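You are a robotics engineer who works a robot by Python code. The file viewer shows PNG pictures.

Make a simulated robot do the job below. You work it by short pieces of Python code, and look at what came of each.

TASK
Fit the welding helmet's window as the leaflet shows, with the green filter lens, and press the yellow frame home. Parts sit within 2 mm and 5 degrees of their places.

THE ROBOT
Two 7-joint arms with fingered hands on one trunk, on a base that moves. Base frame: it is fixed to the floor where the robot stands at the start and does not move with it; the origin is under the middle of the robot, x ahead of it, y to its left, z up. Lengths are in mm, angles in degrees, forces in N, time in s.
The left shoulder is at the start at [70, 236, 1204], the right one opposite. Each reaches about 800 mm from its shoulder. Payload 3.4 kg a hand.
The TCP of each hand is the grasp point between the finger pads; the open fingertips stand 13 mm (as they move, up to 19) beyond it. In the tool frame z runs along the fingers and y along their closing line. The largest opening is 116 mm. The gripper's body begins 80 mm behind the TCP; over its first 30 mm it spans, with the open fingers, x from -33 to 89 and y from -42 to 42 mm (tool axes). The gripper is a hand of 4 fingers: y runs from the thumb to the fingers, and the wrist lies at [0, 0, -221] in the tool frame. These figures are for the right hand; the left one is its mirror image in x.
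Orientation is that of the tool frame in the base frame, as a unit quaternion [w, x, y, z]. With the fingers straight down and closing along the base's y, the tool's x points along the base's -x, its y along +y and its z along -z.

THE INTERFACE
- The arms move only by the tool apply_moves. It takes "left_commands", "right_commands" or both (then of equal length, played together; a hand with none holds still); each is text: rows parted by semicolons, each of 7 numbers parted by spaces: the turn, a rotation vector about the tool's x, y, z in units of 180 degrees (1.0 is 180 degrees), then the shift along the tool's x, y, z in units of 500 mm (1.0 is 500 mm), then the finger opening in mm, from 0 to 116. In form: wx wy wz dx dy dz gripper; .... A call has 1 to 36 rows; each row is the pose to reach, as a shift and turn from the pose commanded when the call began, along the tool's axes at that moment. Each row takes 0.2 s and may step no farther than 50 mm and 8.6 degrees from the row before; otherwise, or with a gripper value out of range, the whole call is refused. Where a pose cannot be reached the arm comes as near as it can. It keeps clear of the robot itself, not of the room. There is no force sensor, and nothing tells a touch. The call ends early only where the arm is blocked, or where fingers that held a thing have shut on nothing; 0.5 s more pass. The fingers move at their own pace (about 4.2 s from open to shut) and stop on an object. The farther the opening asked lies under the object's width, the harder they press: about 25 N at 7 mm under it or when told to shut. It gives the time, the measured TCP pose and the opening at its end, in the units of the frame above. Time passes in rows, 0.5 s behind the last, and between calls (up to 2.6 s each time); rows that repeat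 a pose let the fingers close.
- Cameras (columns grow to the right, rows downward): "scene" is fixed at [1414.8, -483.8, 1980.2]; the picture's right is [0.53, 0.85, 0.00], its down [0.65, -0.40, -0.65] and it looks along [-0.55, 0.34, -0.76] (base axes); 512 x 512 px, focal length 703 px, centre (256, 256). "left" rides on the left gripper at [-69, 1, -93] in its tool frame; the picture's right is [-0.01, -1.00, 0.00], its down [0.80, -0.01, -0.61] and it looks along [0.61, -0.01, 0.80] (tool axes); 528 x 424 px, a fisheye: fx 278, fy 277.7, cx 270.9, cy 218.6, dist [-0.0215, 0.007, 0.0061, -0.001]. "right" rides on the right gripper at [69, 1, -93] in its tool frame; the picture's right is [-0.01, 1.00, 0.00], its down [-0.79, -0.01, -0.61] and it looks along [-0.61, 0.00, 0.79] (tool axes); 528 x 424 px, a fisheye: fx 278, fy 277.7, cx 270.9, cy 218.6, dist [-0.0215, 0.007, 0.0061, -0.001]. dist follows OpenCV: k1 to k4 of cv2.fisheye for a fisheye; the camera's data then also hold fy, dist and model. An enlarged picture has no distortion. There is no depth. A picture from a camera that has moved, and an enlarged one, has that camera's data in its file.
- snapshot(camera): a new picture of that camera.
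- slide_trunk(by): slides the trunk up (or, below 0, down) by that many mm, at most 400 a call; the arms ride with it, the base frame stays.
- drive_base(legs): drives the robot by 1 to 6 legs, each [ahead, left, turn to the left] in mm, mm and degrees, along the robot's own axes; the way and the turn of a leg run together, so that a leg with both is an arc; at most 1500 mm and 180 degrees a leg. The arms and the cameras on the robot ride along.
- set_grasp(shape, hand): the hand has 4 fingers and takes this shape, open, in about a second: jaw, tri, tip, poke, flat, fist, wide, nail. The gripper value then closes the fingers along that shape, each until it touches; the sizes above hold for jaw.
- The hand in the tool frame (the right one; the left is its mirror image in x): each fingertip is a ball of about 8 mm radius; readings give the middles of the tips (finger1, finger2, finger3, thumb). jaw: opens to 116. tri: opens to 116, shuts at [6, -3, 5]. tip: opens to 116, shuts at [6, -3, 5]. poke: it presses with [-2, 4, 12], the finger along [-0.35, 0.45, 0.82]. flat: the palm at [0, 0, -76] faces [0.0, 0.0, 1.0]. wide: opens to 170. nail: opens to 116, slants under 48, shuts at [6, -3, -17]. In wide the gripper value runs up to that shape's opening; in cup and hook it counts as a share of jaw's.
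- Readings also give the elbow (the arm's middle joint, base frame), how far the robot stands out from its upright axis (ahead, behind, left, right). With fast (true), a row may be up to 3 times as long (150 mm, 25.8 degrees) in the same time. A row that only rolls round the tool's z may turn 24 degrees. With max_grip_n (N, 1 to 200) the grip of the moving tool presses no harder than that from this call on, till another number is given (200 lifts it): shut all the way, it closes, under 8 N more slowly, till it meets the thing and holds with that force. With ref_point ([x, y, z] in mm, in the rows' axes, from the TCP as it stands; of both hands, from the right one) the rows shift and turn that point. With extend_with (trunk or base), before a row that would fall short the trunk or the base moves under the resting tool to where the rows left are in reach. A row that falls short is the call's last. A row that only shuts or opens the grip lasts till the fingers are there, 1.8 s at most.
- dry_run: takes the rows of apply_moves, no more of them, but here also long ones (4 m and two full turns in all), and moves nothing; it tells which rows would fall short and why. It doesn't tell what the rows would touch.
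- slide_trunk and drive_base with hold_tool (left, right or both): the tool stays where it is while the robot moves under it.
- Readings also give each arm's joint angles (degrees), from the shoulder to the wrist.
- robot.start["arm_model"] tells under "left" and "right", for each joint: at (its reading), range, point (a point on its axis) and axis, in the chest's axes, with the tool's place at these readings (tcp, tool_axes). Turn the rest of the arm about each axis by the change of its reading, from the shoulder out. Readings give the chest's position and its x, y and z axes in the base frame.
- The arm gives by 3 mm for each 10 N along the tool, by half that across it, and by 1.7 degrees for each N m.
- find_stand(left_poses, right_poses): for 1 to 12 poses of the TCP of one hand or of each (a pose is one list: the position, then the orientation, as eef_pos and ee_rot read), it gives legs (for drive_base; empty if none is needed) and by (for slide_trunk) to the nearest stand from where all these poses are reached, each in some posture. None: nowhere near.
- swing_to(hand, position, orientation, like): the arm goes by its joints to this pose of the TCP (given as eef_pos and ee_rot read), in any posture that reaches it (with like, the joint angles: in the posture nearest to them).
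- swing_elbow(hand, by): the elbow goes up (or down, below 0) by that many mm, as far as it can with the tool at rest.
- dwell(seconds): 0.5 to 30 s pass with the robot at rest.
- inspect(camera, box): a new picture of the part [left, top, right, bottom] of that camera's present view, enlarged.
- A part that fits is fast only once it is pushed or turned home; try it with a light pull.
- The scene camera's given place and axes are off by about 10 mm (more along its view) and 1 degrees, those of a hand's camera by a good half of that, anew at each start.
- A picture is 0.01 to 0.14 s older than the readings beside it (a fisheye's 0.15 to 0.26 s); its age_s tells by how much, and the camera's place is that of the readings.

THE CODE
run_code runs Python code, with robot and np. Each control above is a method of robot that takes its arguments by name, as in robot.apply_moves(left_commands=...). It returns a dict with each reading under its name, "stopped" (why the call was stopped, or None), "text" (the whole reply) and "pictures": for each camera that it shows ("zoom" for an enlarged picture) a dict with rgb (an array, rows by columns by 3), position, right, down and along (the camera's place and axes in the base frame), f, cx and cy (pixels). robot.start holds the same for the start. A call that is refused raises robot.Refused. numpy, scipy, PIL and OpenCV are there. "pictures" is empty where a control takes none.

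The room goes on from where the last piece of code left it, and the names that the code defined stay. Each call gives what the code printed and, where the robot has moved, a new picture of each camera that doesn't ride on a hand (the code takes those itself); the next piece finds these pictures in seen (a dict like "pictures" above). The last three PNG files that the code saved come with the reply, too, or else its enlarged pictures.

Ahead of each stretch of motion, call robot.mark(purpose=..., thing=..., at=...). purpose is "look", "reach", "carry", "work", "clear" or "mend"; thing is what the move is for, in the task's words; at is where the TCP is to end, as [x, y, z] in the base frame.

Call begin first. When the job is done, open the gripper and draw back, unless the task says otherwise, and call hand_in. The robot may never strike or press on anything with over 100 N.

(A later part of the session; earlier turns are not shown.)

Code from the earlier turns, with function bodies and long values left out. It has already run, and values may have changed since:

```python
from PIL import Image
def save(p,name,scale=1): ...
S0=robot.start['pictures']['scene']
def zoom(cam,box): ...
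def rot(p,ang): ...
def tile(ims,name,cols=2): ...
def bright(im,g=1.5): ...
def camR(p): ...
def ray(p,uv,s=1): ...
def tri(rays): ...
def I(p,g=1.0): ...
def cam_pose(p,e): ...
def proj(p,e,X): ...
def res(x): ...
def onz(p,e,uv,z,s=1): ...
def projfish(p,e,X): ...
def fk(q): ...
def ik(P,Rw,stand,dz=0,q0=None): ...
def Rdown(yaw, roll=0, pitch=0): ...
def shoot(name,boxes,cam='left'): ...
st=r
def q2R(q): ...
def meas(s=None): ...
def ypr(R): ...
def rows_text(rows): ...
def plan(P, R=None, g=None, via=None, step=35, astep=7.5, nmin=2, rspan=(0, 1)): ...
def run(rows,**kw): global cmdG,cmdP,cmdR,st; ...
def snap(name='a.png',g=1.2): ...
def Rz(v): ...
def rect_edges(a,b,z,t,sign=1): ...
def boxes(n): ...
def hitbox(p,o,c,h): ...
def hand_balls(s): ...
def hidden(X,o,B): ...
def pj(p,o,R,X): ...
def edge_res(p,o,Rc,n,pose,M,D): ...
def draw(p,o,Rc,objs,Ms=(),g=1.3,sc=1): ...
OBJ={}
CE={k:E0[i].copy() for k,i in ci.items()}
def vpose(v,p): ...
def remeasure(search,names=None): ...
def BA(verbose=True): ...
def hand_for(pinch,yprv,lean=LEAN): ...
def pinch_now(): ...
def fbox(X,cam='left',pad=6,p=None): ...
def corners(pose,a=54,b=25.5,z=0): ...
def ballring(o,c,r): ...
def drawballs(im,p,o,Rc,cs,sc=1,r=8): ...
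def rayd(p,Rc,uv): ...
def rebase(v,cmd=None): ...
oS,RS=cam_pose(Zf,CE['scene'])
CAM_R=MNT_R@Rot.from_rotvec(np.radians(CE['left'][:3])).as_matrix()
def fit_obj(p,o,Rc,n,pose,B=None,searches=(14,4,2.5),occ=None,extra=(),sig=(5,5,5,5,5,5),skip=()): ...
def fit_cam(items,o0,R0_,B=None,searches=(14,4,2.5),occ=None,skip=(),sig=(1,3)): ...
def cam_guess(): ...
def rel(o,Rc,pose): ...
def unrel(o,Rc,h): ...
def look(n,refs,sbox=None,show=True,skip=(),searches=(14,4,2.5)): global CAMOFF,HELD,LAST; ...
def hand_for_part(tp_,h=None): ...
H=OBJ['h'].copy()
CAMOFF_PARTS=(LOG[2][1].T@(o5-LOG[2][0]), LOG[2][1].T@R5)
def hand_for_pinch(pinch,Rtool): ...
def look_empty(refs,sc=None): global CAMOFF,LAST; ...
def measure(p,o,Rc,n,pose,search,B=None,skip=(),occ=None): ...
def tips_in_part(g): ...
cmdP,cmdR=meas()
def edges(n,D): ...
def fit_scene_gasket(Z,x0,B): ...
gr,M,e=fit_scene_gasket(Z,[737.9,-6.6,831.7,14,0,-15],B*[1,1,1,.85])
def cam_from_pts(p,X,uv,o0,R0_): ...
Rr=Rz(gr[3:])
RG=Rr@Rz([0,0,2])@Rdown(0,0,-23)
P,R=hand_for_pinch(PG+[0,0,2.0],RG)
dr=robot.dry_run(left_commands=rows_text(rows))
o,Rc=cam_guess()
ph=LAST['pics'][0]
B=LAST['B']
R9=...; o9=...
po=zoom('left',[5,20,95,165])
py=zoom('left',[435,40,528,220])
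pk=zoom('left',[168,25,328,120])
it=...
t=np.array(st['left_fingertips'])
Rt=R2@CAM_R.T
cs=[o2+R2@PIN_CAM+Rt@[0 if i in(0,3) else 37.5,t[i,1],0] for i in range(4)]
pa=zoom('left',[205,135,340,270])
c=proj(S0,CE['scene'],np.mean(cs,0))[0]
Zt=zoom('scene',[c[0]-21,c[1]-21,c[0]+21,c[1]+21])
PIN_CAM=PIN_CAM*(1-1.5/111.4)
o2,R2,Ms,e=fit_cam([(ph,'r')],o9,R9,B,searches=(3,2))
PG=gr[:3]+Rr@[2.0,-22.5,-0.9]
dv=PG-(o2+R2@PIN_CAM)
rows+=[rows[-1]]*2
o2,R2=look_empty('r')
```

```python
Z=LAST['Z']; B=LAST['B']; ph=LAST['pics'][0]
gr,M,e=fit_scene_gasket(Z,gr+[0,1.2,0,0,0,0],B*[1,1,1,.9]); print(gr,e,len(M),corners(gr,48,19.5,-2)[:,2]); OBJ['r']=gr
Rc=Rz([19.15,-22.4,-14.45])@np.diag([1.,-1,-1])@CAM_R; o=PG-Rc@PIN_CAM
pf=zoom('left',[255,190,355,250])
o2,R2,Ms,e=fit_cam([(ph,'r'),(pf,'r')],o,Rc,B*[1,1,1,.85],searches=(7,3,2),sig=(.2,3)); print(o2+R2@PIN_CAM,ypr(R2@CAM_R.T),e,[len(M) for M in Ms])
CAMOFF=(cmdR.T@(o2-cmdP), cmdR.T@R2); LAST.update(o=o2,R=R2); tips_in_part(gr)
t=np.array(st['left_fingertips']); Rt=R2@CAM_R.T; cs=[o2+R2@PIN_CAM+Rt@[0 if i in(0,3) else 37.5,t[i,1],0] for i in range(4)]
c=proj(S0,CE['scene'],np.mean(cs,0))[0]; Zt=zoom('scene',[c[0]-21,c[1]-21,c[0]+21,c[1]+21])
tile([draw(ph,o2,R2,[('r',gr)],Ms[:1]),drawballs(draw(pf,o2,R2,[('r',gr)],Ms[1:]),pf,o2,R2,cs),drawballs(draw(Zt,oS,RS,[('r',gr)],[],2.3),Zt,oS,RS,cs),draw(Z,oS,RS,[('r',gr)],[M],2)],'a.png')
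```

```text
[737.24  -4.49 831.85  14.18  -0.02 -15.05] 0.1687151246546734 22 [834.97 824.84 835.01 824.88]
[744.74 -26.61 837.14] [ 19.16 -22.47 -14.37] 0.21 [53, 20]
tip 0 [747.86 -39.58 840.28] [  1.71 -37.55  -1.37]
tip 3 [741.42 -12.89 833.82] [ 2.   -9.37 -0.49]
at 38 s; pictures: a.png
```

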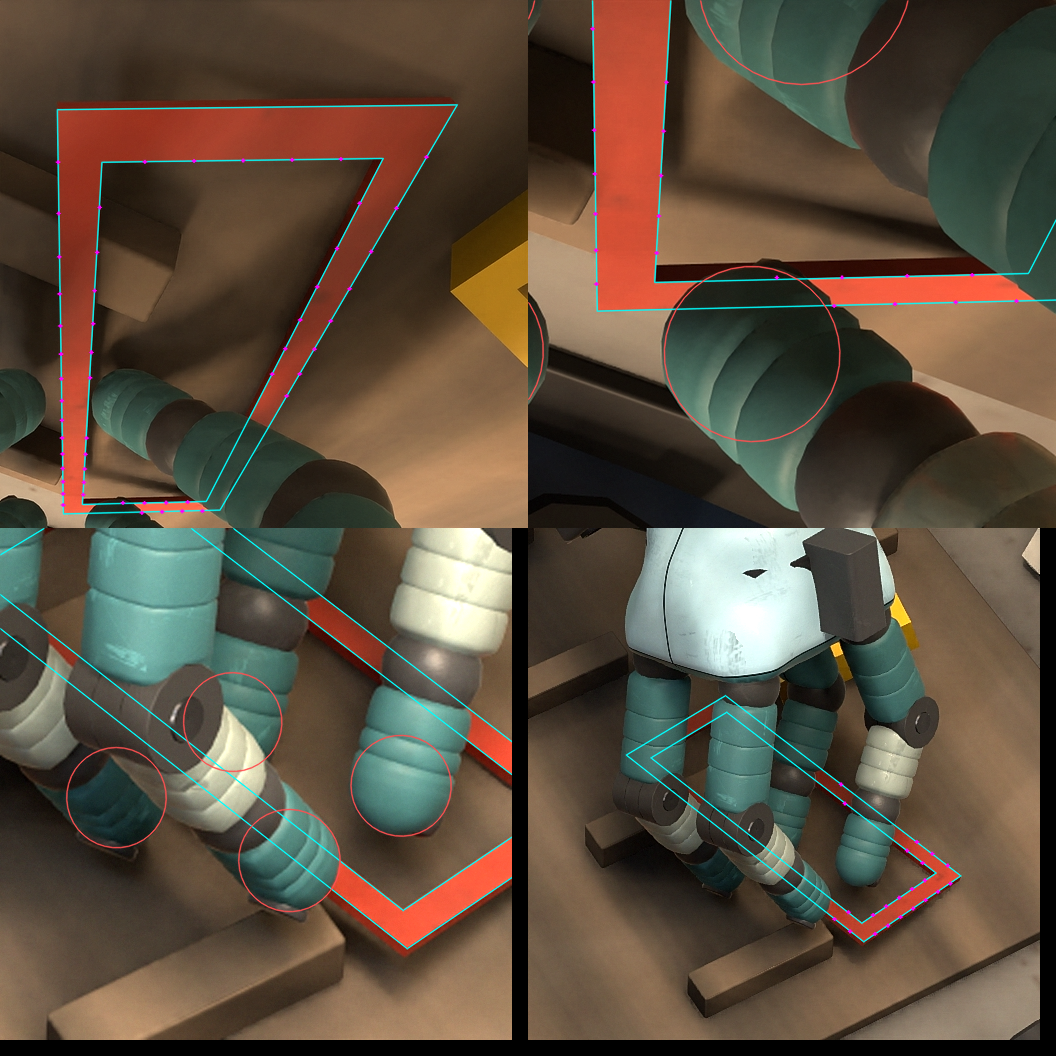

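```python
HELD=rel(o2,R2,gr+[0.2,-0.9,0,0,0,0])
r=run([(cmdP,cmdR,0)]*2,max_grip_n=7.5)
def inhand(n,searches=(14,5,2.5),box=None,show=True):
    global HELD,LAST
    F=snap(); B=hand_balls(st)*[1,1,1,.9]; o,Rc=cam_guess(); g0=unrel(o,Rc,HELD)
    ph=zoom('left',box or fbox(np.r_[corners(g0),corners(g0,z=-16 if n=='y' else -3)],p=F,pad=12))
    g1,Mg,e1=fit_obj(ph,o,Rc,n,g0,B,searches=searches); HELD=rel(o,Rc,g1); print('in hand',g1,'change',g1-g0,e1,len(Mg[0]))
    c=proj(S0,CE['scene'],g1[:3])[0]; Z=zoom('scene',[c[0]-43,c[1]-46,c[0]+43,c[1]+40])
    LAST=dict(o=o,R=Rc,ph=ph,Z=Z,g=g1,B=B,g0=g0); tips_in_part(g1)
    tile([draw(ph,o,Rc,[(n,g1)],Mg),draw(Z,oS,RS,[(n,g1)],[],1.9)],'b.png'); return g1
g1=inhand('r')
```

```text
t 39.2 stopped None | cmd [758.52 -23.26 850.67] [ 19.4  -22.31 -14.39] | meas [759.7 -21.6 850.8] [ 19.17 -22.19 -14.58] gap 0.1
 tips [[-18.8, 9.1, 4.8], [19.1, 5.3, 3.7], [18.6, -5.6, 4.1], [-19.1, -7.4, 5.6]] q [74.5, 86.3, -100.8, 95.0, -66.7, 49.7, 55.7] chest [739.8, -613.8, 1203.2]
in hand [737.66  -6.71 832.53  14.37   0.05 -13.1 ] change [ 0.23 -1.31  0.68  0.19  0.08  1.95] 0.1 48
tip 0 [746.81 -35.22 839.23] [  1.78 -30.64  -0.25]
tip 3 [743.05 -19.61 835.45] [  2.01 -14.14  -0.3 ]
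at 39 s; pictures: scene, a.png, b.png
```

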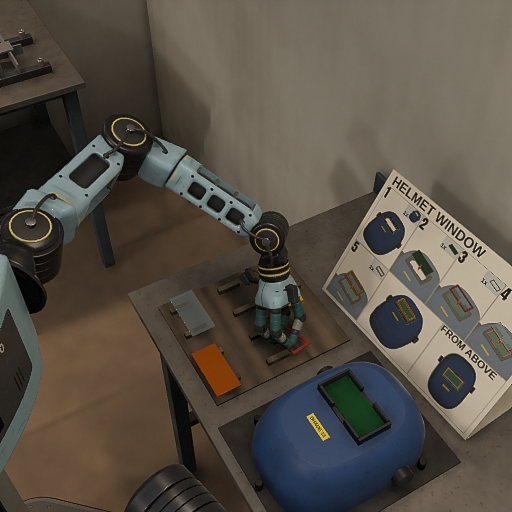

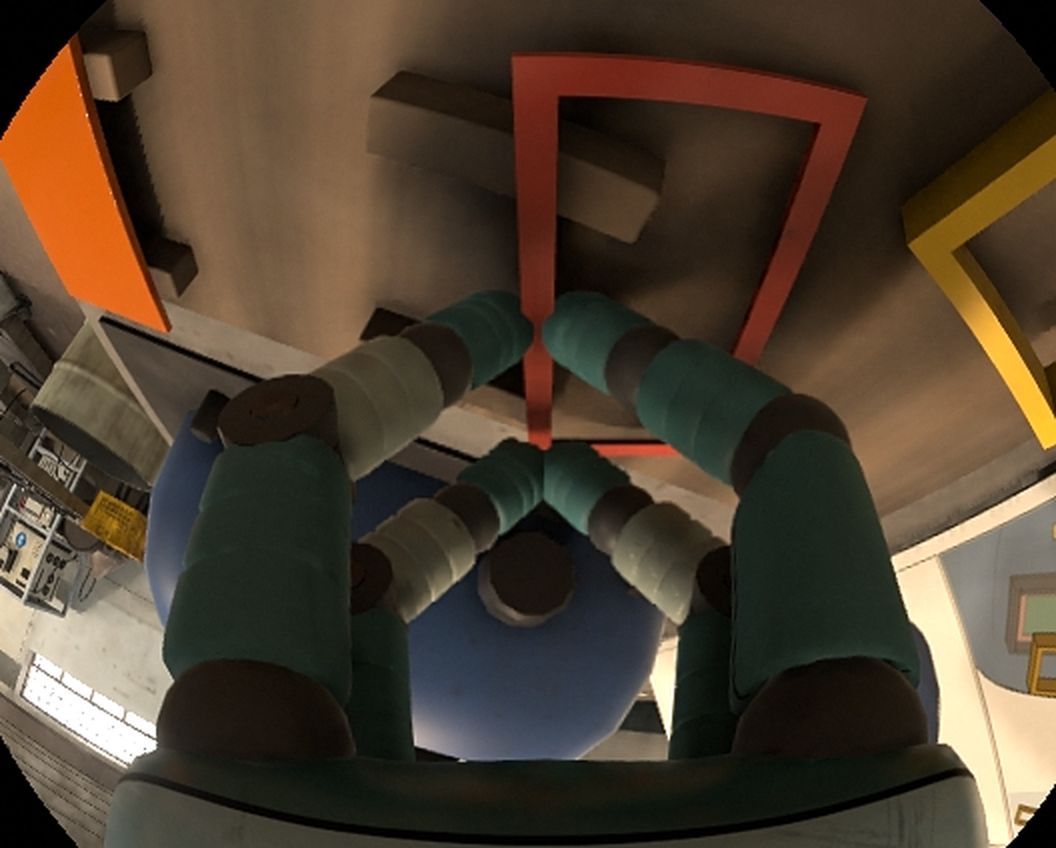

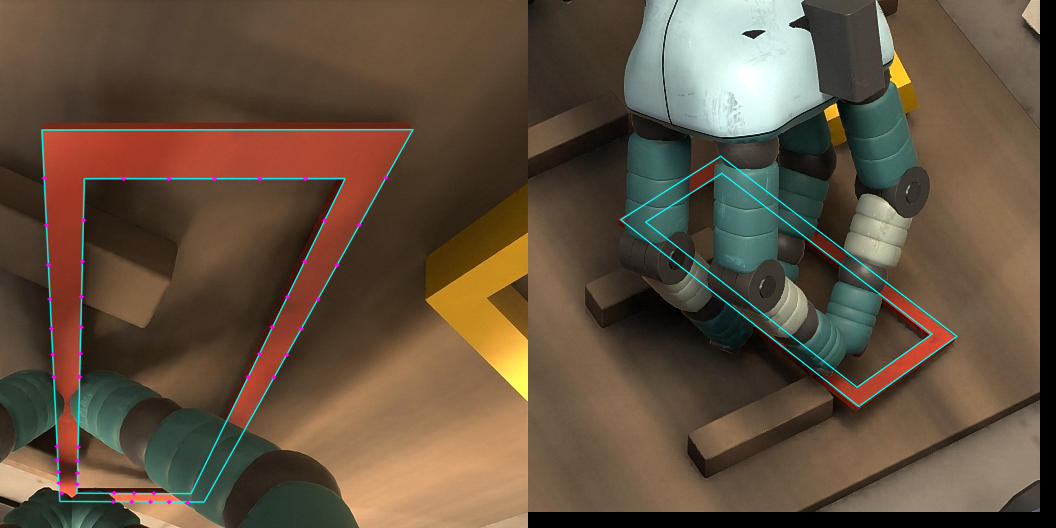

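```python
robot.mark(purpose='carry',thing='red gasket',at=[1003,-54,962])
r=run(plan(cmdP+[0,0,26],step=9)); g1=inhand('r')
```

```text
t 40.5 stopped None | cmd [758.52 -23.26 876.67] [ 19.4  -22.31 -14.39] | meas [759.6 -20.6 877.5] [ 19.31 -22.15 -14.72] gap 0.1
 tips [[-18.8, 9.1, 4.8], [19.1, 5.3, 3.7], [18.6, -5.6, 4.1], [-19.1, -7.4, 5.6]] q [76.4, 88.4, -98.4, 97.3, -68.0, 53.6, 58.2] chest [739.7, -613.8, 1203.2]
in hand [737.67  -6.63 858.41  14.28   0.04 -13.27] change [ 0.01  0.08 -0.12 -0.09 -0.02 -0.17] 0.08 48
tip 0 [746.81 -35.22 865.23] [  1.8  -30.73  -0.25]
tip 3 [743.05 -19.61 861.45] [  2.   -14.23  -0.24]
at 41 s; pictures: scene, a.png, b.png
```

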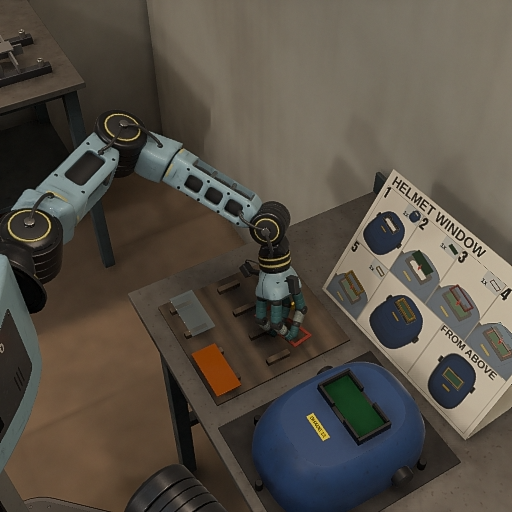

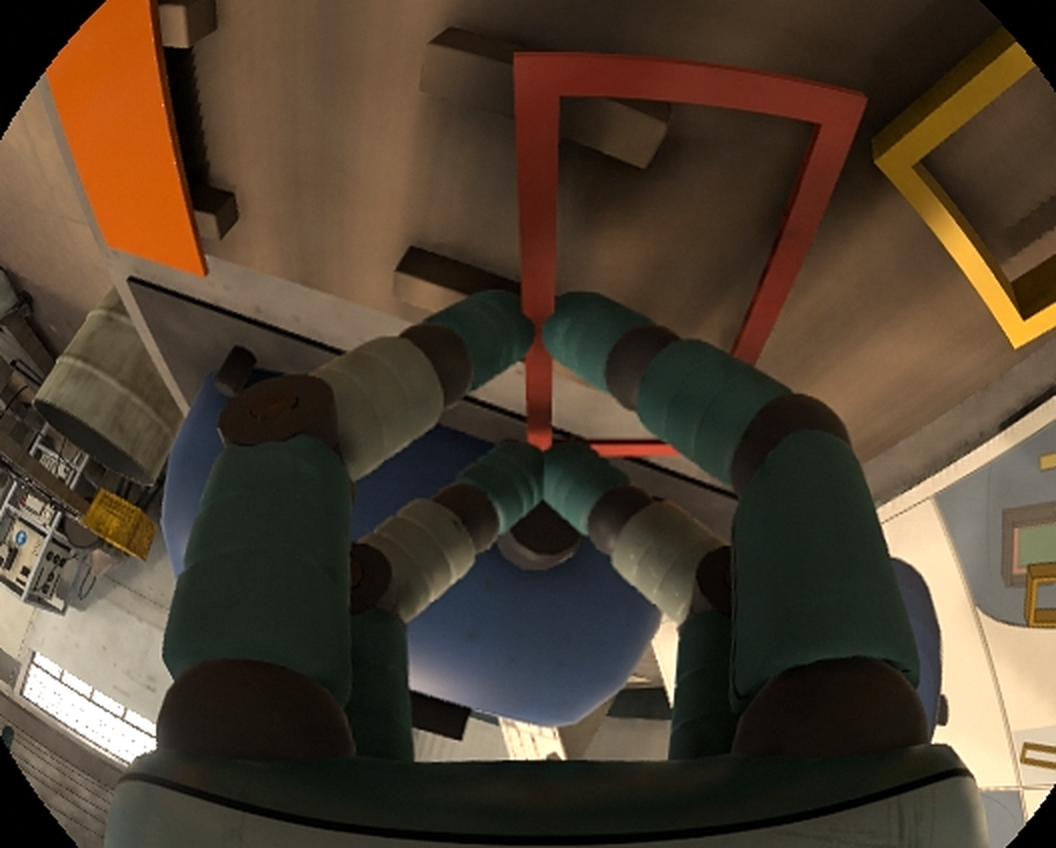

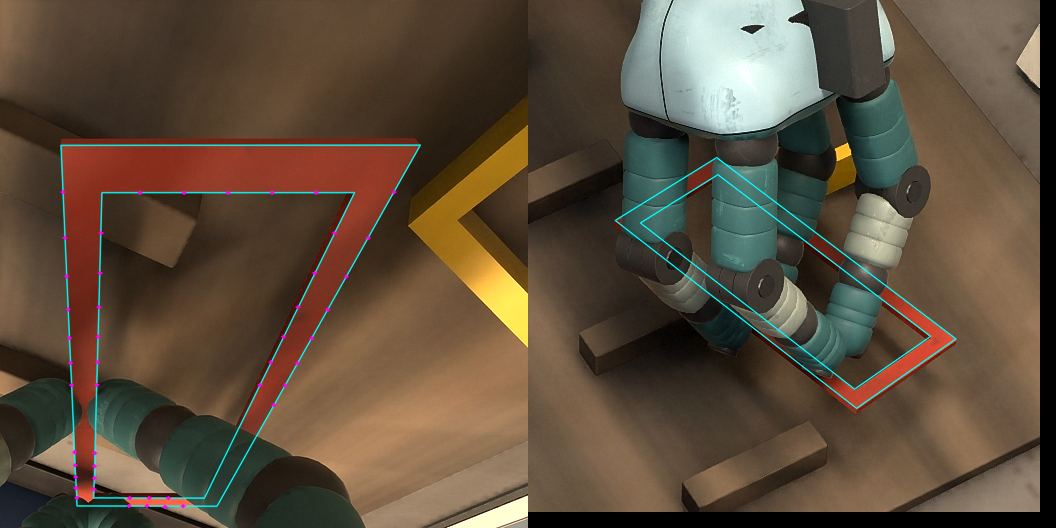

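```python
P,R=hand_for_part(H+[0,0,26,0,0,-1]); print(P,ypr(R))
rows=plan(P,R,via=[cmdP+[5,0,140],P+[-70,0,45]],step=34); rows+=[rows[-1]]
print(len(rows)); print(np.array([r_[0] for r_ in rows]).round(0).T)
dr=robot.dry_run(left_commands=rows_text(rows)); print(dr['text'])
def look_pocket(n,searches=(6,2.5),csearch=(30,10,4,2.5),fit_held=True):
    global HELD,CAMOFF,LAST
    F=snap(); B=hand_balls(st)*[1,1,1,.92]; o,Rc=cam_guess(); g0=unrel(o,Rc,HELD)
    ph=zoom('left',fbox(np.r_[corners(g0),corners(g0,z=-16 if n=='y' else -3)],p=F,pad=10))
    if fit_held: g1,Mg,e1=fit_obj(ph,o,Rc,n,g0,B,searches=searches)
    else: g1,Mg,e1=g0,[[]],0
    h=rel(o,Rc,g1)
    def occ(X,oo,g=g1):
        Ro=Rz(g[3:]); t=8 if n=='y' else 1.5; return hitbox(Ro.T@(X-g[:3]),Ro.T@(oo-g[:3]),(0,0,-t),np.array([55.5,27,t+1]))
    p1=zoom('left',fbox(np.r_[corners(H,61,33,13),corners(H,61,33,0),corners(H+[0,-70,-3,0,0,0],25,7)],p=F))
    o2,R2,Ms,e2=fit_cam([(p1,'h')],o,Rc,B,searches=csearch[:2],occ=occ,skip=tuple(range(10)),sig=(.05,3))
    o2,R2,Ms,e2=fit_cam([(p1,'h')],o2,R2,B,searches=(6,)+csearch[2:],occ=occ,skip=(0,1,2,3),sig=(.3,3))
    g2=unrel(o2,R2,h); print('in-hand change',g1-g0,e1,len(Mg[0])); print('pinch',o2+R2@PIN_CAM,ypr(R2@CAM_R.T),'guess',o+Rc@PIN_CAM,e2,[len(M) for M in Ms]); print('part - pocket',g2-H)
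    Z=zoom('scene',[314,360,400,446])
    g3,M3,e3=fit_obj(ph,o2,R2,n,g2,B,extra=[(Z,oS,RS,B,None)],searches=(5,2.5)); print('both cameras',g3-H,e3,len(M3[1]))
    HELD=h; CAMOFF=(cmdR.T@(o2-cmdP), cmdR.T@R2); LAST=dict(o=o2,R=R2,ph=ph,pics=[p1],Z=Z,g=g2,g3=g3,B=B)
    tile([draw(ph,o2,R2,[(n,g2)],Mg),draw(p1,o2,R2,[('h',OBJ['h'])],Ms)],'b.png',2)
    draw(Z,oS,RS,[(n,g2)],M3[1:],1.9,2).save('c.png'); return g2,g3
if 'every row is in reach' in dr['text']:
    r=run(rows); g2,g3=look_pocket('r')
```

```text
[1002.28  -57.2   975.05] [ -1.87 -22.9   -1.11]
13
[[ 759.  763.  775.  794.  820.  849.  880.  911.  943.  974.  993. 1002. 1002.]
 [ -23.  -24.  -26.  -30.  -34.  -39.  -44.  -49.  -53.  -56.  -57.  -57.  -57.]
 [ 887.  908.  938.  963.  981.  993.  999. 1001.  997.  989.  980.  975.  975.]]
every row is in reach
left fingertips at the last pose, as now bent (base frame): [[987.0, -64.0, 963.0], [1022.0, -61.0, 979.0], [1023.0, -50.0, 978.0], [988.0, -47.0, 963.0]]
t 44.2 stopped None | cmd [1002.28  -57.2   975.05] [ -1.87 -22.9   -1.11] | meas [1003.5  -53.9  974.5] [ -1.85 -22.75  -1.26] gap 0.1
 tips [[-18.8, 9.1, 4.8], [19.1, 5.3, 3.7], [18.6, -5.6, 4.1], [-19.1, -7.4, 5.6]] q [87.3, 50.9, -90.3, 87.2, -86.0, 65.3, 77.8] chest [742.5, -611.4, 1203.3]
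in-hand change [-0.06  0.03  0.16  0.17 -0.    0.45] 0.11 44
pinch [988.21 -54.47 960.59] [ -1.76 -23.    -1.18] guess [988.2  -53.72 961.85] 0.09 [30]
part - pocket [-0.18 -0.73 24.87  0.51 -0.   -0.65]
both cameras [-0.23 -0.71 24.94  0.55 -0.01 -0.76] 0.21 21
at 44 s; pictures: scene, a.png, b.png, c.png
```

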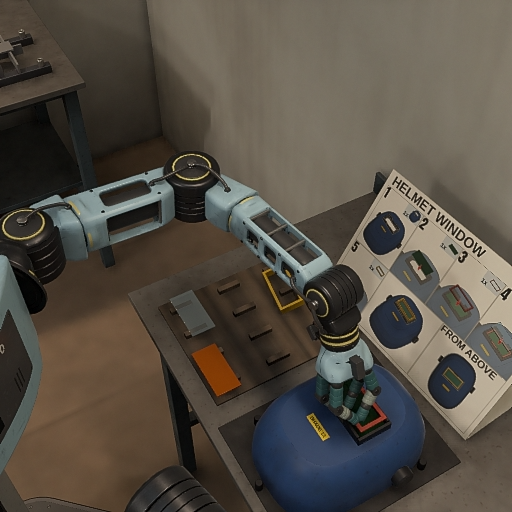

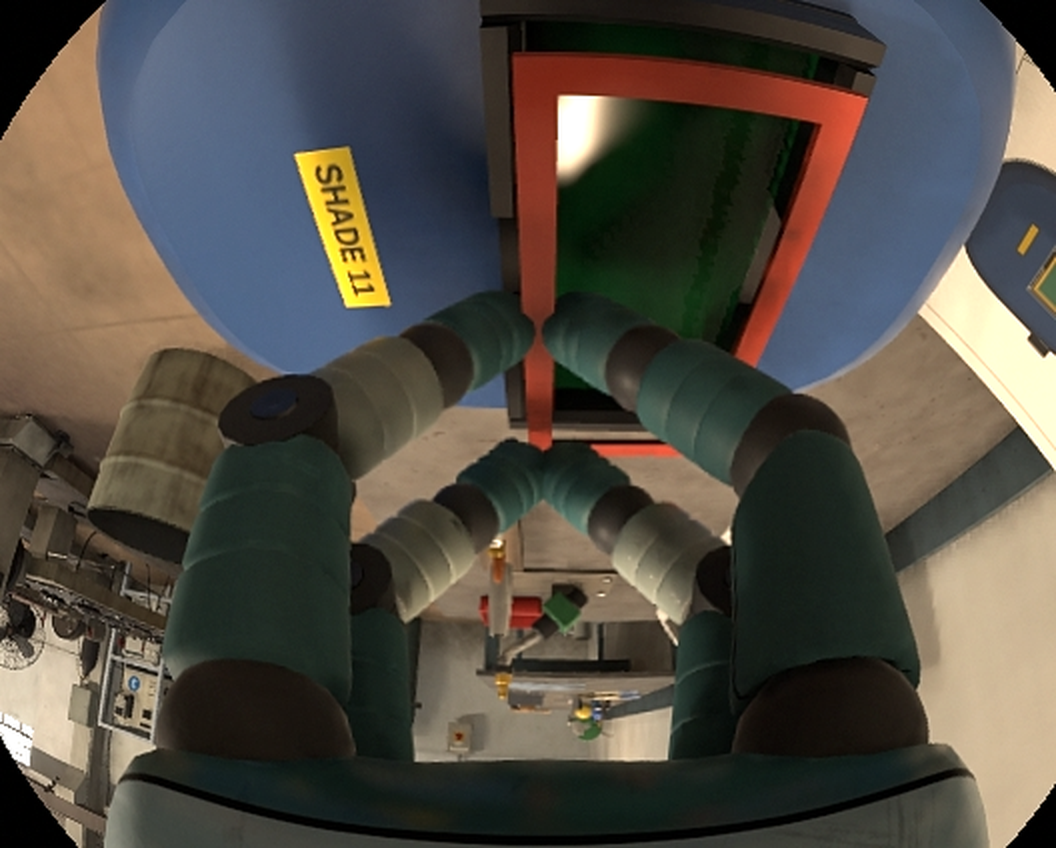

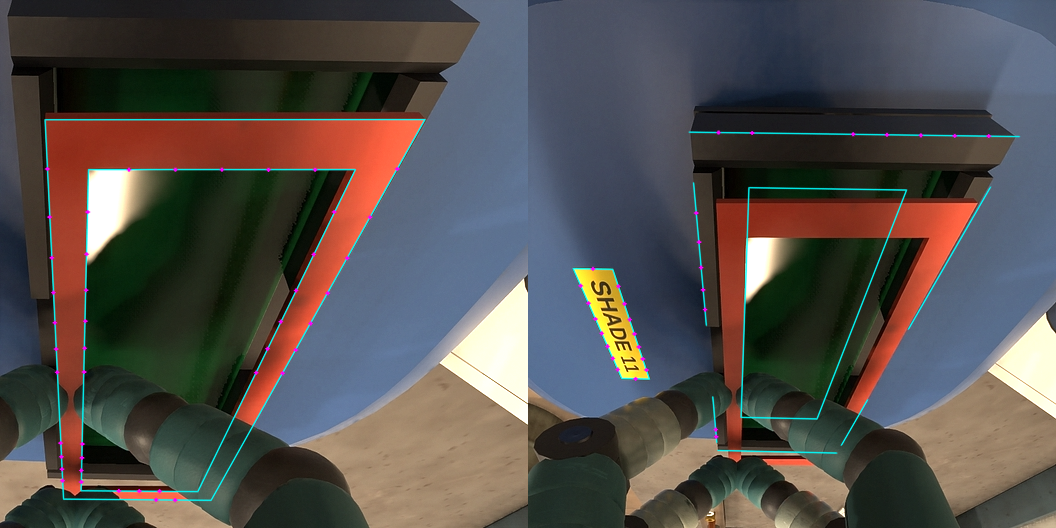

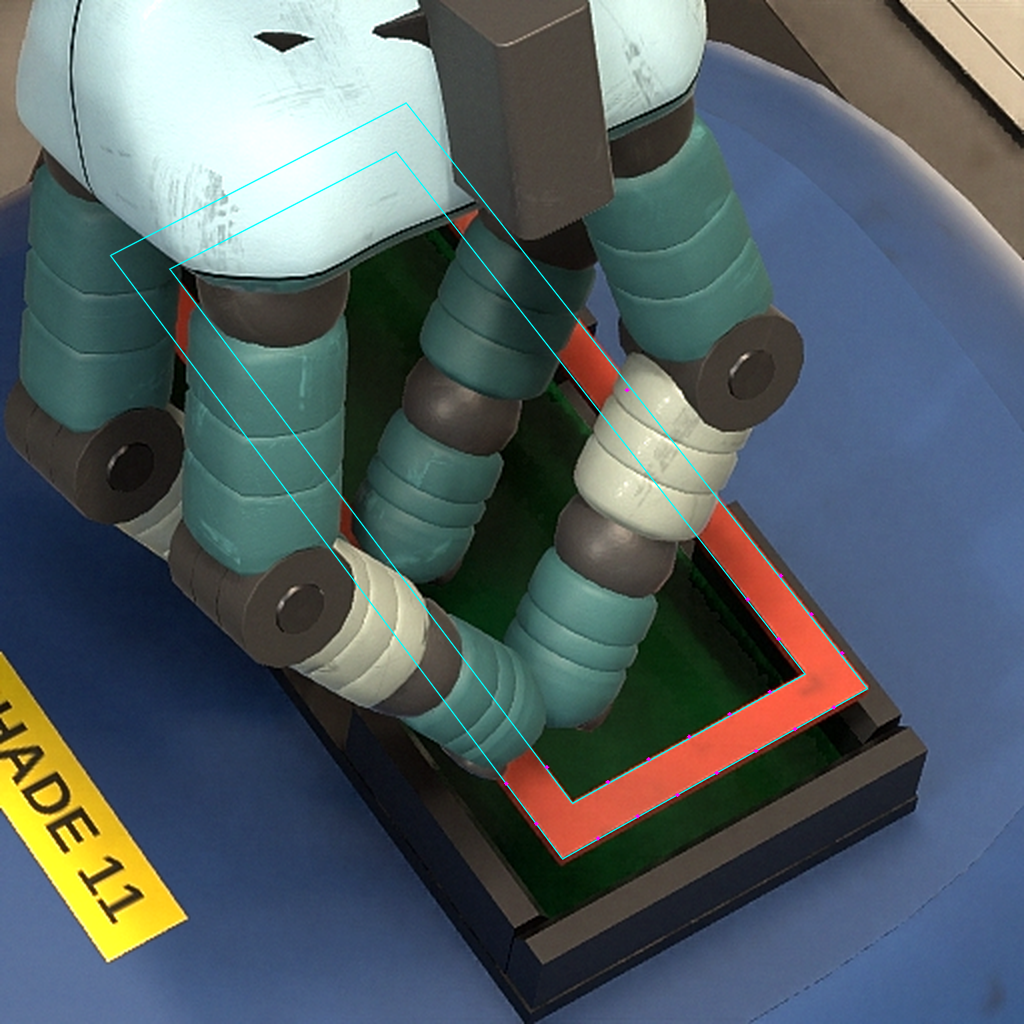

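```python
P,R=hand_for_part(H+[0,0,13.2,0,0,-1])
rows=plan(P,R,step=4); rows+=[rows[-1]]
r=run(rows); g2,g3=look_pocket('r',csearch=(16,8,4,2.5))
```

```text
t 45.4 stopped None | cmd [1002.24  -56.52  963.53] [ -2.23 -22.9   -1.49] | meas [1002.3  -54.2  963.6] [ -2.34 -22.64  -1.17] gap 0.1
 tips [[-18.8, 9.1, 4.8], [19.1, 5.3, 3.7], [18.6, -5.6, 4.1], [-19.1, -7.4, 5.6]] q [86.1, 50.7, -90.6, 86.6, -86.2, 64.2, 76.7] chest [742.5, -611.4, 1203.3]
in-hand change [-0.07 -0.01  0.12 -0.01  0.02 -0.18] 0.06 45
pinch [987.43 -53.52 951.18] [ -2.29 -22.76  -1.1 ] guess [988.2  -53.75 949.06] 0.08 [36]
part - pocket [-0.84  0.22 15.6   0.01  0.26 -0.76]
both cameras [-0.2   0.15 15.4  -0.03  0.5  -0.57] 0.23 21
at 45 s; pictures: scene, a.png, b.png, c.png
```

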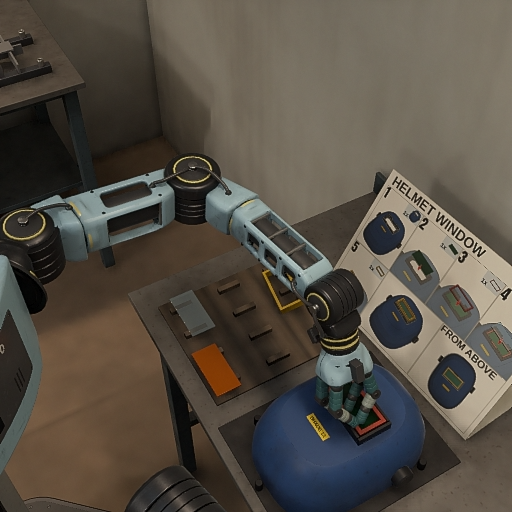

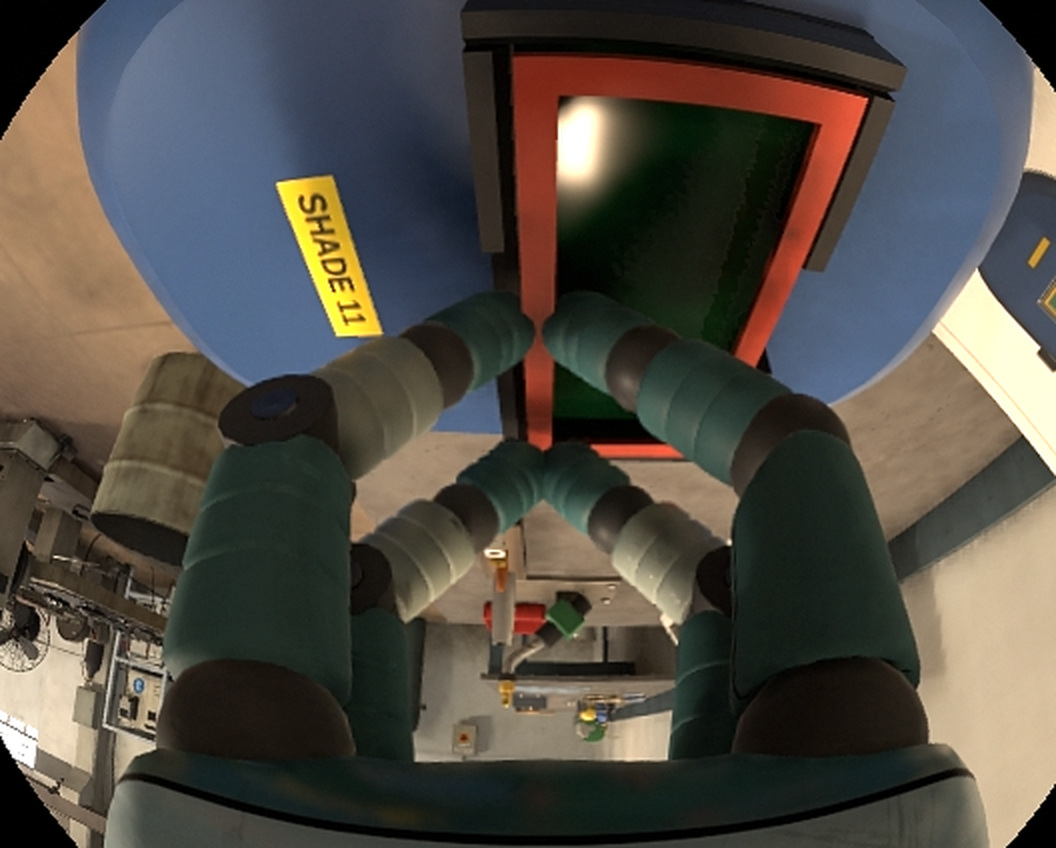

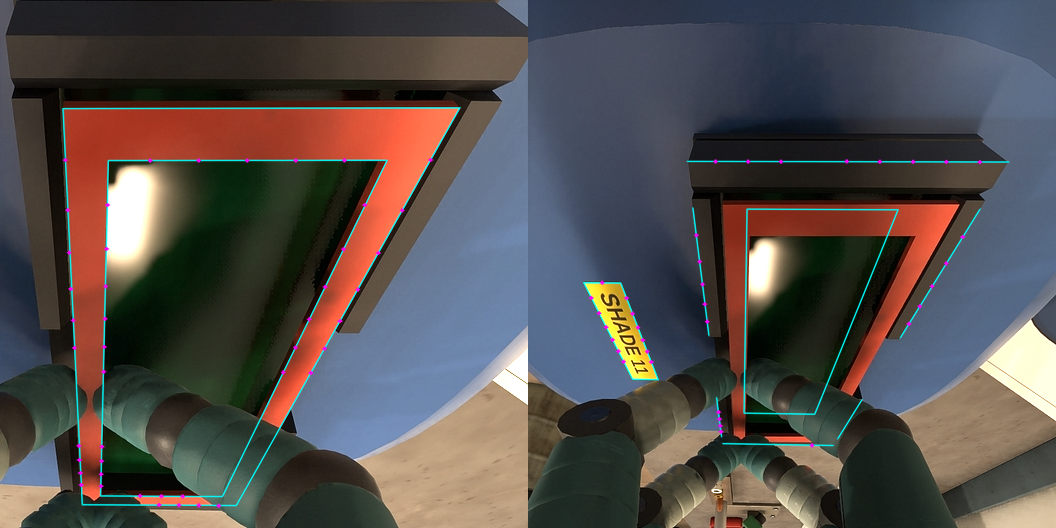

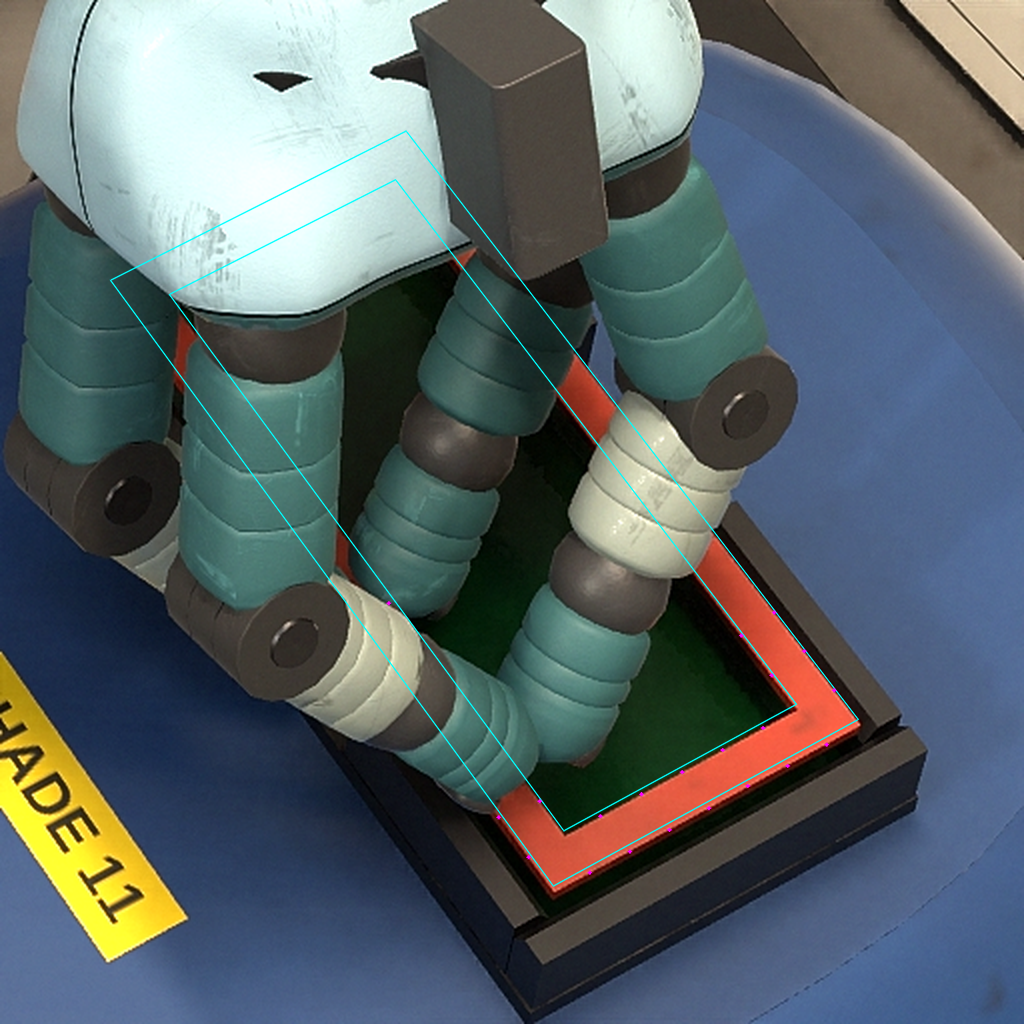

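```python
P=cmdP+[0.3,-0.1,-2.6]
r=run([((cmdP+P)/2,cmdR,0),(P,cmdR,0)])
g2,g3=look_pocket('r',csearch=(16,8,4,2.5))
if abs(g3[0]-H[0])<1.3 and abs(g3[1]-H[1])<1.3 and g3[2]-H[2]<14.5:
    robot.mark(purpose='clear',thing='red gasket',at=[float(v) for v in cmdP+[0,0,14]])
    r=run([(cmdP,cmdR,18)]); F=snap(); I(zoom('scene',[314,360,400,446]),1.9).resize((1024,1024),Image.LANCZOS).save('c.png')
```

```text
t 45.9 stopped None | cmd [1002.54  -56.62  960.93] [ -2.23 -22.9   -1.49] | meas [1002.3  -54.1  963.1] [ -2.34 -22.64  -1.17] gap 0.1
 tips [[-18.8, 9.1, 4.8], [19.1, 5.3, 3.7], [18.6, -5.6, 4.1], [-19.9, -7.7, 4.3]] q [86.0, 50.6, -90.6, 86.5, -86.3, 64.1, 76.6] chest [741.4, -614.4, 1204.2]
in-hand change [ 0.02 -0.06  0.01  0.01  0.01  0.12] 0.11 44
pinch [987.54 -53.45 949.48] [ -2.28 -22.87  -1.04] guess [987.73 -53.62 948.58] 0.08 [38]
part - pocket [-0.72  0.24 13.93  0.05  0.16 -0.58]
both cameras [-0.5   0.24 13.63  0.06  0.11  0.15] 0.19 21
t 47.4 stopped None | cmd [1002.54  -56.62  960.93] [ -2.23 -22.9   -1.49] | meas [1002.8  -54.8  962.8] [ -2.39 -22.64  -0.93] gap 21.5
 tips [[-18.8, 16.9, 5.3], [18.3, 16.4, 3.8], [18.8, -16.8, 4.0], [-18.5, -19.7, 3.4]] q [86.0, 50.5, -90.6, 86.5, -86.4, 64.1, 76.8] chest [740.6, -615.2, 1203.4]
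at 47 s; pictures: scene, b.png, a.png, c.png
```

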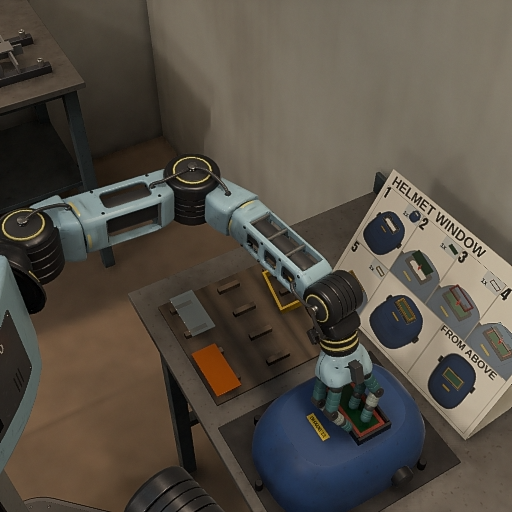

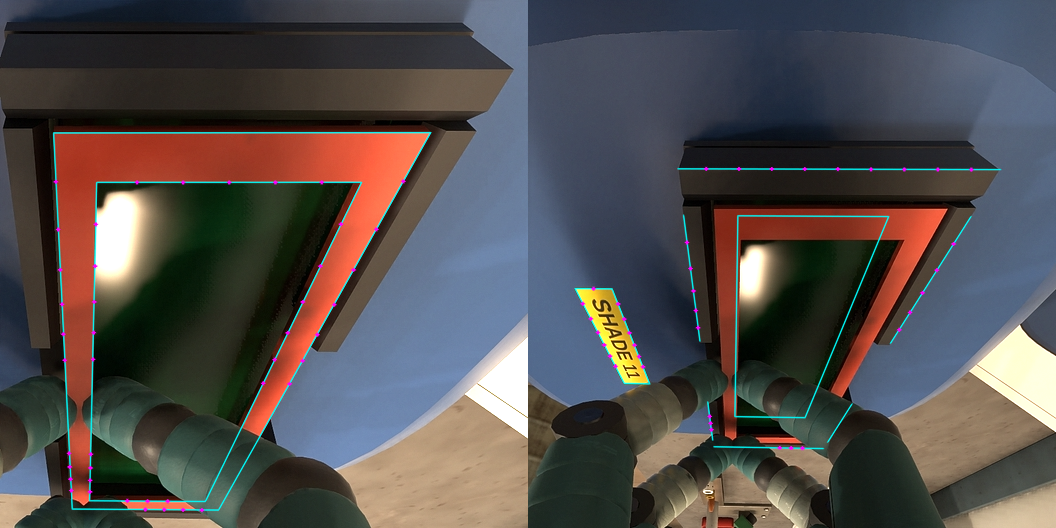

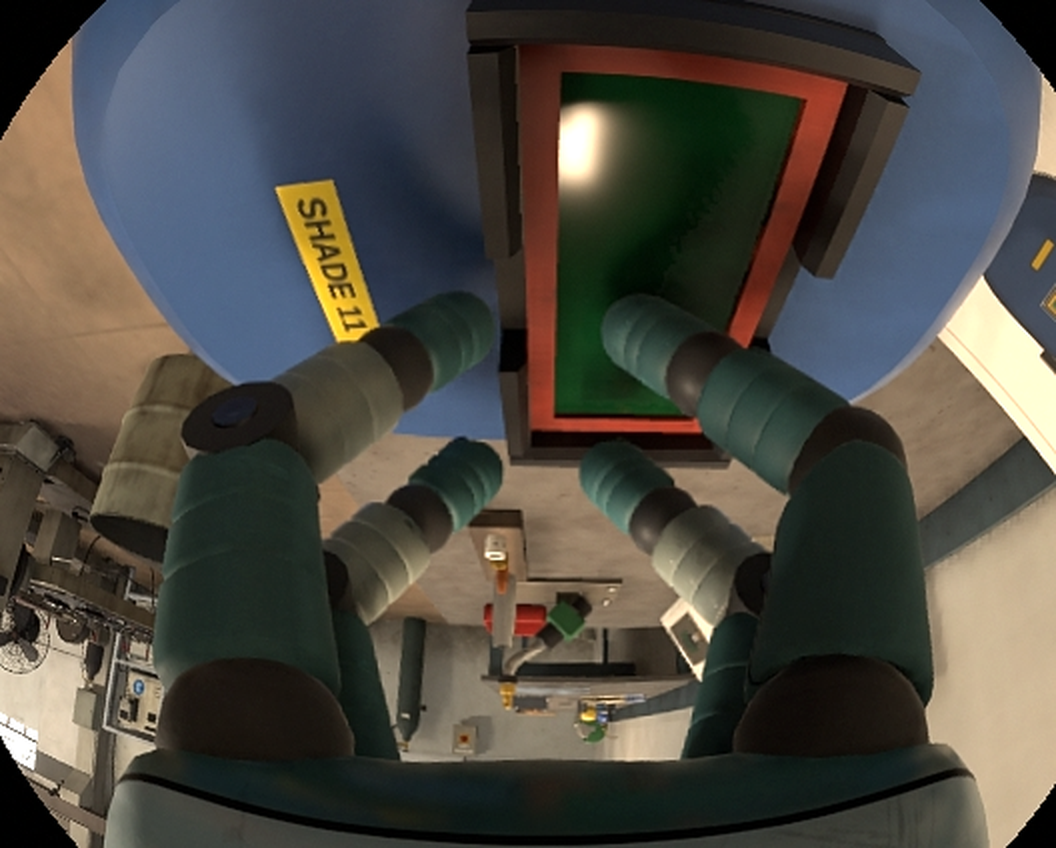

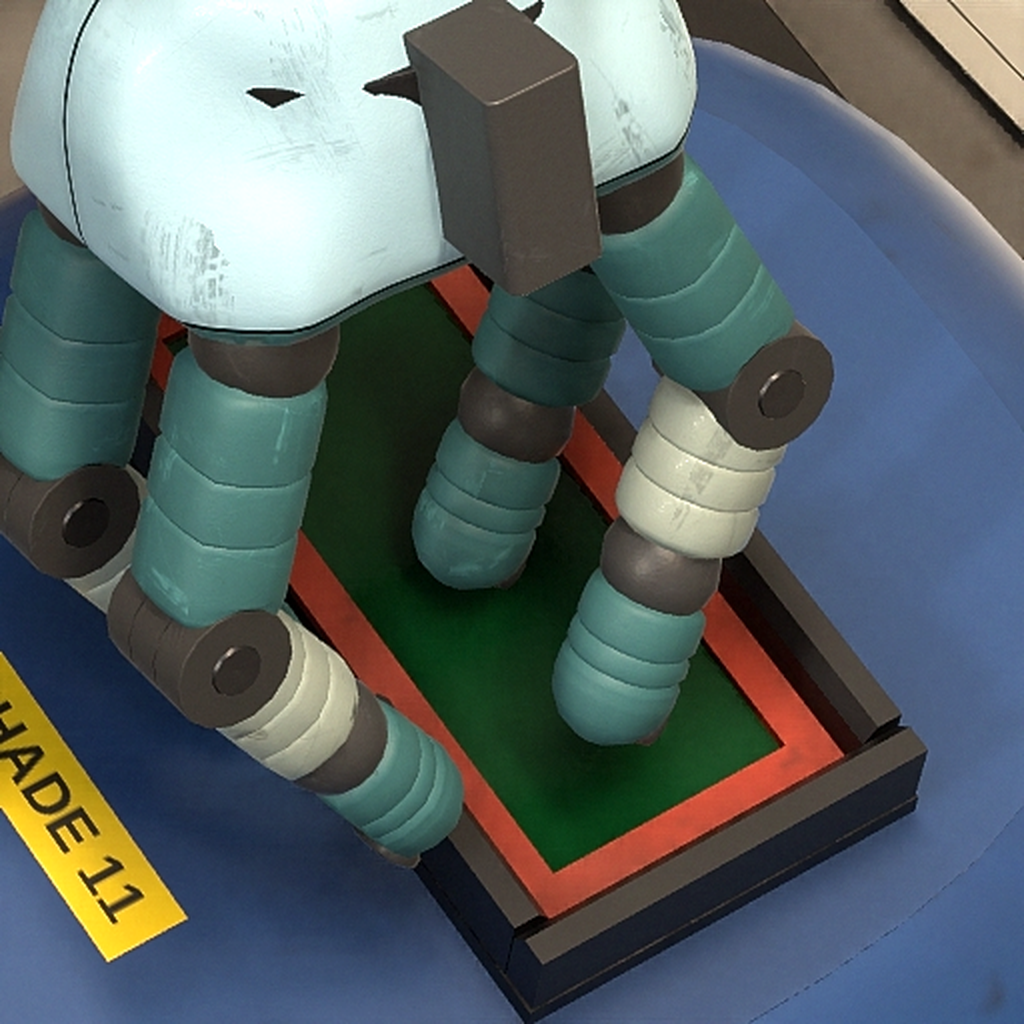

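```python
CAMOFF_HELM=CAMOFF
C=OBJ['c'].copy(); C[4:]=0; PG=C[:3]+[0,0,-0.75]; RG=Rz(C[3:])@Rdown(0,0,-28)
P,R=hand_for_pinch(PG+[0,0,20],RG)
robot.mark(purpose='reach',thing='clear cover plate',at=[float(v) for v in P-[0,0,20]])
rows=plan(P,R,64,via=[cmdP+[0,0,75],P+[60,20,160]],step=38,rspan=(.06,1)); rows[0]=(cmdP+[0,0,11],cmdR,22); rows+=[rows[-1]]
print(np.array([r_[0] for r_ in rows]).round(0).T)
dr=robot.dry_run(left_commands=rows_text(rows)); print(dr['text'])
def look_empty(refs,cs_=(30,10,4,2.5)):
    global CAMOFF,LAST
    F=snap(); B=hand_balls(st)*[1,1,1,.92]; o,Rc=cam_guess()
    pics=[zoom('left',fbox(np.r_[corners(OBJ[k]),corners(OBJ[k],z=-16 if k=='y' else -3)],p=F,pad=10)) for k in refs]
    o2,R2,Ms,e2=fit_cam(list(zip(pics,refs)),o,Rc,B,searches=cs_[:2],sig=(.05,3))
    o2,R2,Ms,e2=fit_cam(list(zip(pics,refs)),o2,R2,B,searches=(6,)+cs_[2:],sig=(.25,3))
    print('pinch',o2+R2@PIN_CAM,ypr(R2@CAM_R.T),'guess',o+Rc@PIN_CAM,e2,[len(M) for M in Ms])
    c=proj(S0,CE['scene'],OBJ[refs[0]][:3])[0]; Z=zoom('scene',[c[0]-43,c[1]-48,c[0]+43,c[1]+38])
    CAMOFF=(cmdR.T@(o2-cmdP), cmdR.T@R2); LAST=dict(o=o2,R=R2,pics=pics,Z=Z,B=B)
    t=np.array(st['left_fingertips']); Rt=R2@CAM_R.T; cs=[o2+R2@PIN_CAM+Rt@[0 if i in(0,3) else 37.8,t[i,1],0] for i in range(4)]
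    tile([drawballs(draw(p,o2,R2,[(k,OBJ[k])],[M]),p,o2,R2,cs) for p,k,M in zip(pics,refs,Ms)],'b.png',min(2,len(refs)))
    drawballs(draw(Z,oS,RS,[(refs[0],OBJ[refs[0]])],[],1.9,2),Z,oS,RS,cs,2).save('c.png'); tips_in_part(OBJ[refs[0]])
    return o2,R2
if 'every row is in reach' in dr['text']:
    r=run(rows); o2,R2=look_empty('c')
    Zin=zoom('scene',[312,365,396,449])
    occH=lambda X,oo: any(hitbox(Rz(H[3:]).T@(X-H[:3]),Rz(H[3:]).T@(oo-H[:3]),c,np.array(h)) for c,h in boxes('h'))
    gi,Mi,e=fit_obj(Zin,oS,RS,'r',H+[0,0,5,0,0,0],occ=occH,searches=(6,2.5),sig=(2,2,.05,1,.5,.5)); print('gasket in pocket',gi-H,e,len(Mi[0]))
```

```text
[[1003.  983.  950.  916.  881.  846.  811.  777.  744.  712.  682.  654.  632.  620.  615.  615.]
 [ -57.  -60.  -67.  -74.  -81.  -88.  -96. -103. -110. -117. -124. -130. -136. -140. -141. -141.]
 [ 972.  989. 1001. 1006. 1007. 1005.  999.  992.  981.  967.  949.  927.  900.  879.  868.  868.]]
every row is in reach
left fingertips at the last pose, as now bent (base frame): [[601.0, -155.0, 856.0], [634.0, -156.0, 874.0], [635.0, -122.0, 874.0], [602.0, -119.0, 856.0]]
t 51.3 stopped None | cmd [ 615.33 -140.98  868.45] [ -1.81 -28.04  -0.45] | meas [ 615.6 -137.9  871.4] [ -1.95 -27.91  -0.22] gap 63.8
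 tips [[-18.7, 40.1, 4.9], [19.2, 38.4, 3.7], [19.8, -39.5, 4.0], [-19.1, -40.3, 5.7]] q [85.0, 130.1, -116.2, 125.0, -77.2, 48.7, 24.4] chest [740.2, -614.5, 1206.0]
pinch [ 600.72 -138.34  853.85] [ -1.89 -27.77  -0.18] guess [ 601.36 -137.86  855.73] 0.17 [44]
tip 0 [ 599.33 -178.42  853.96] [ -0.7  -40.6   17.48]
tip 3 [602.1  -98.06 853.74] [-0.55 39.8  17.25]
gasket in pocket [-0.41 -0.33  5.    0.07  0.16  0.46] 0.06 62
at 51 s; pictures: scene, a.png, b.png, c.png
```

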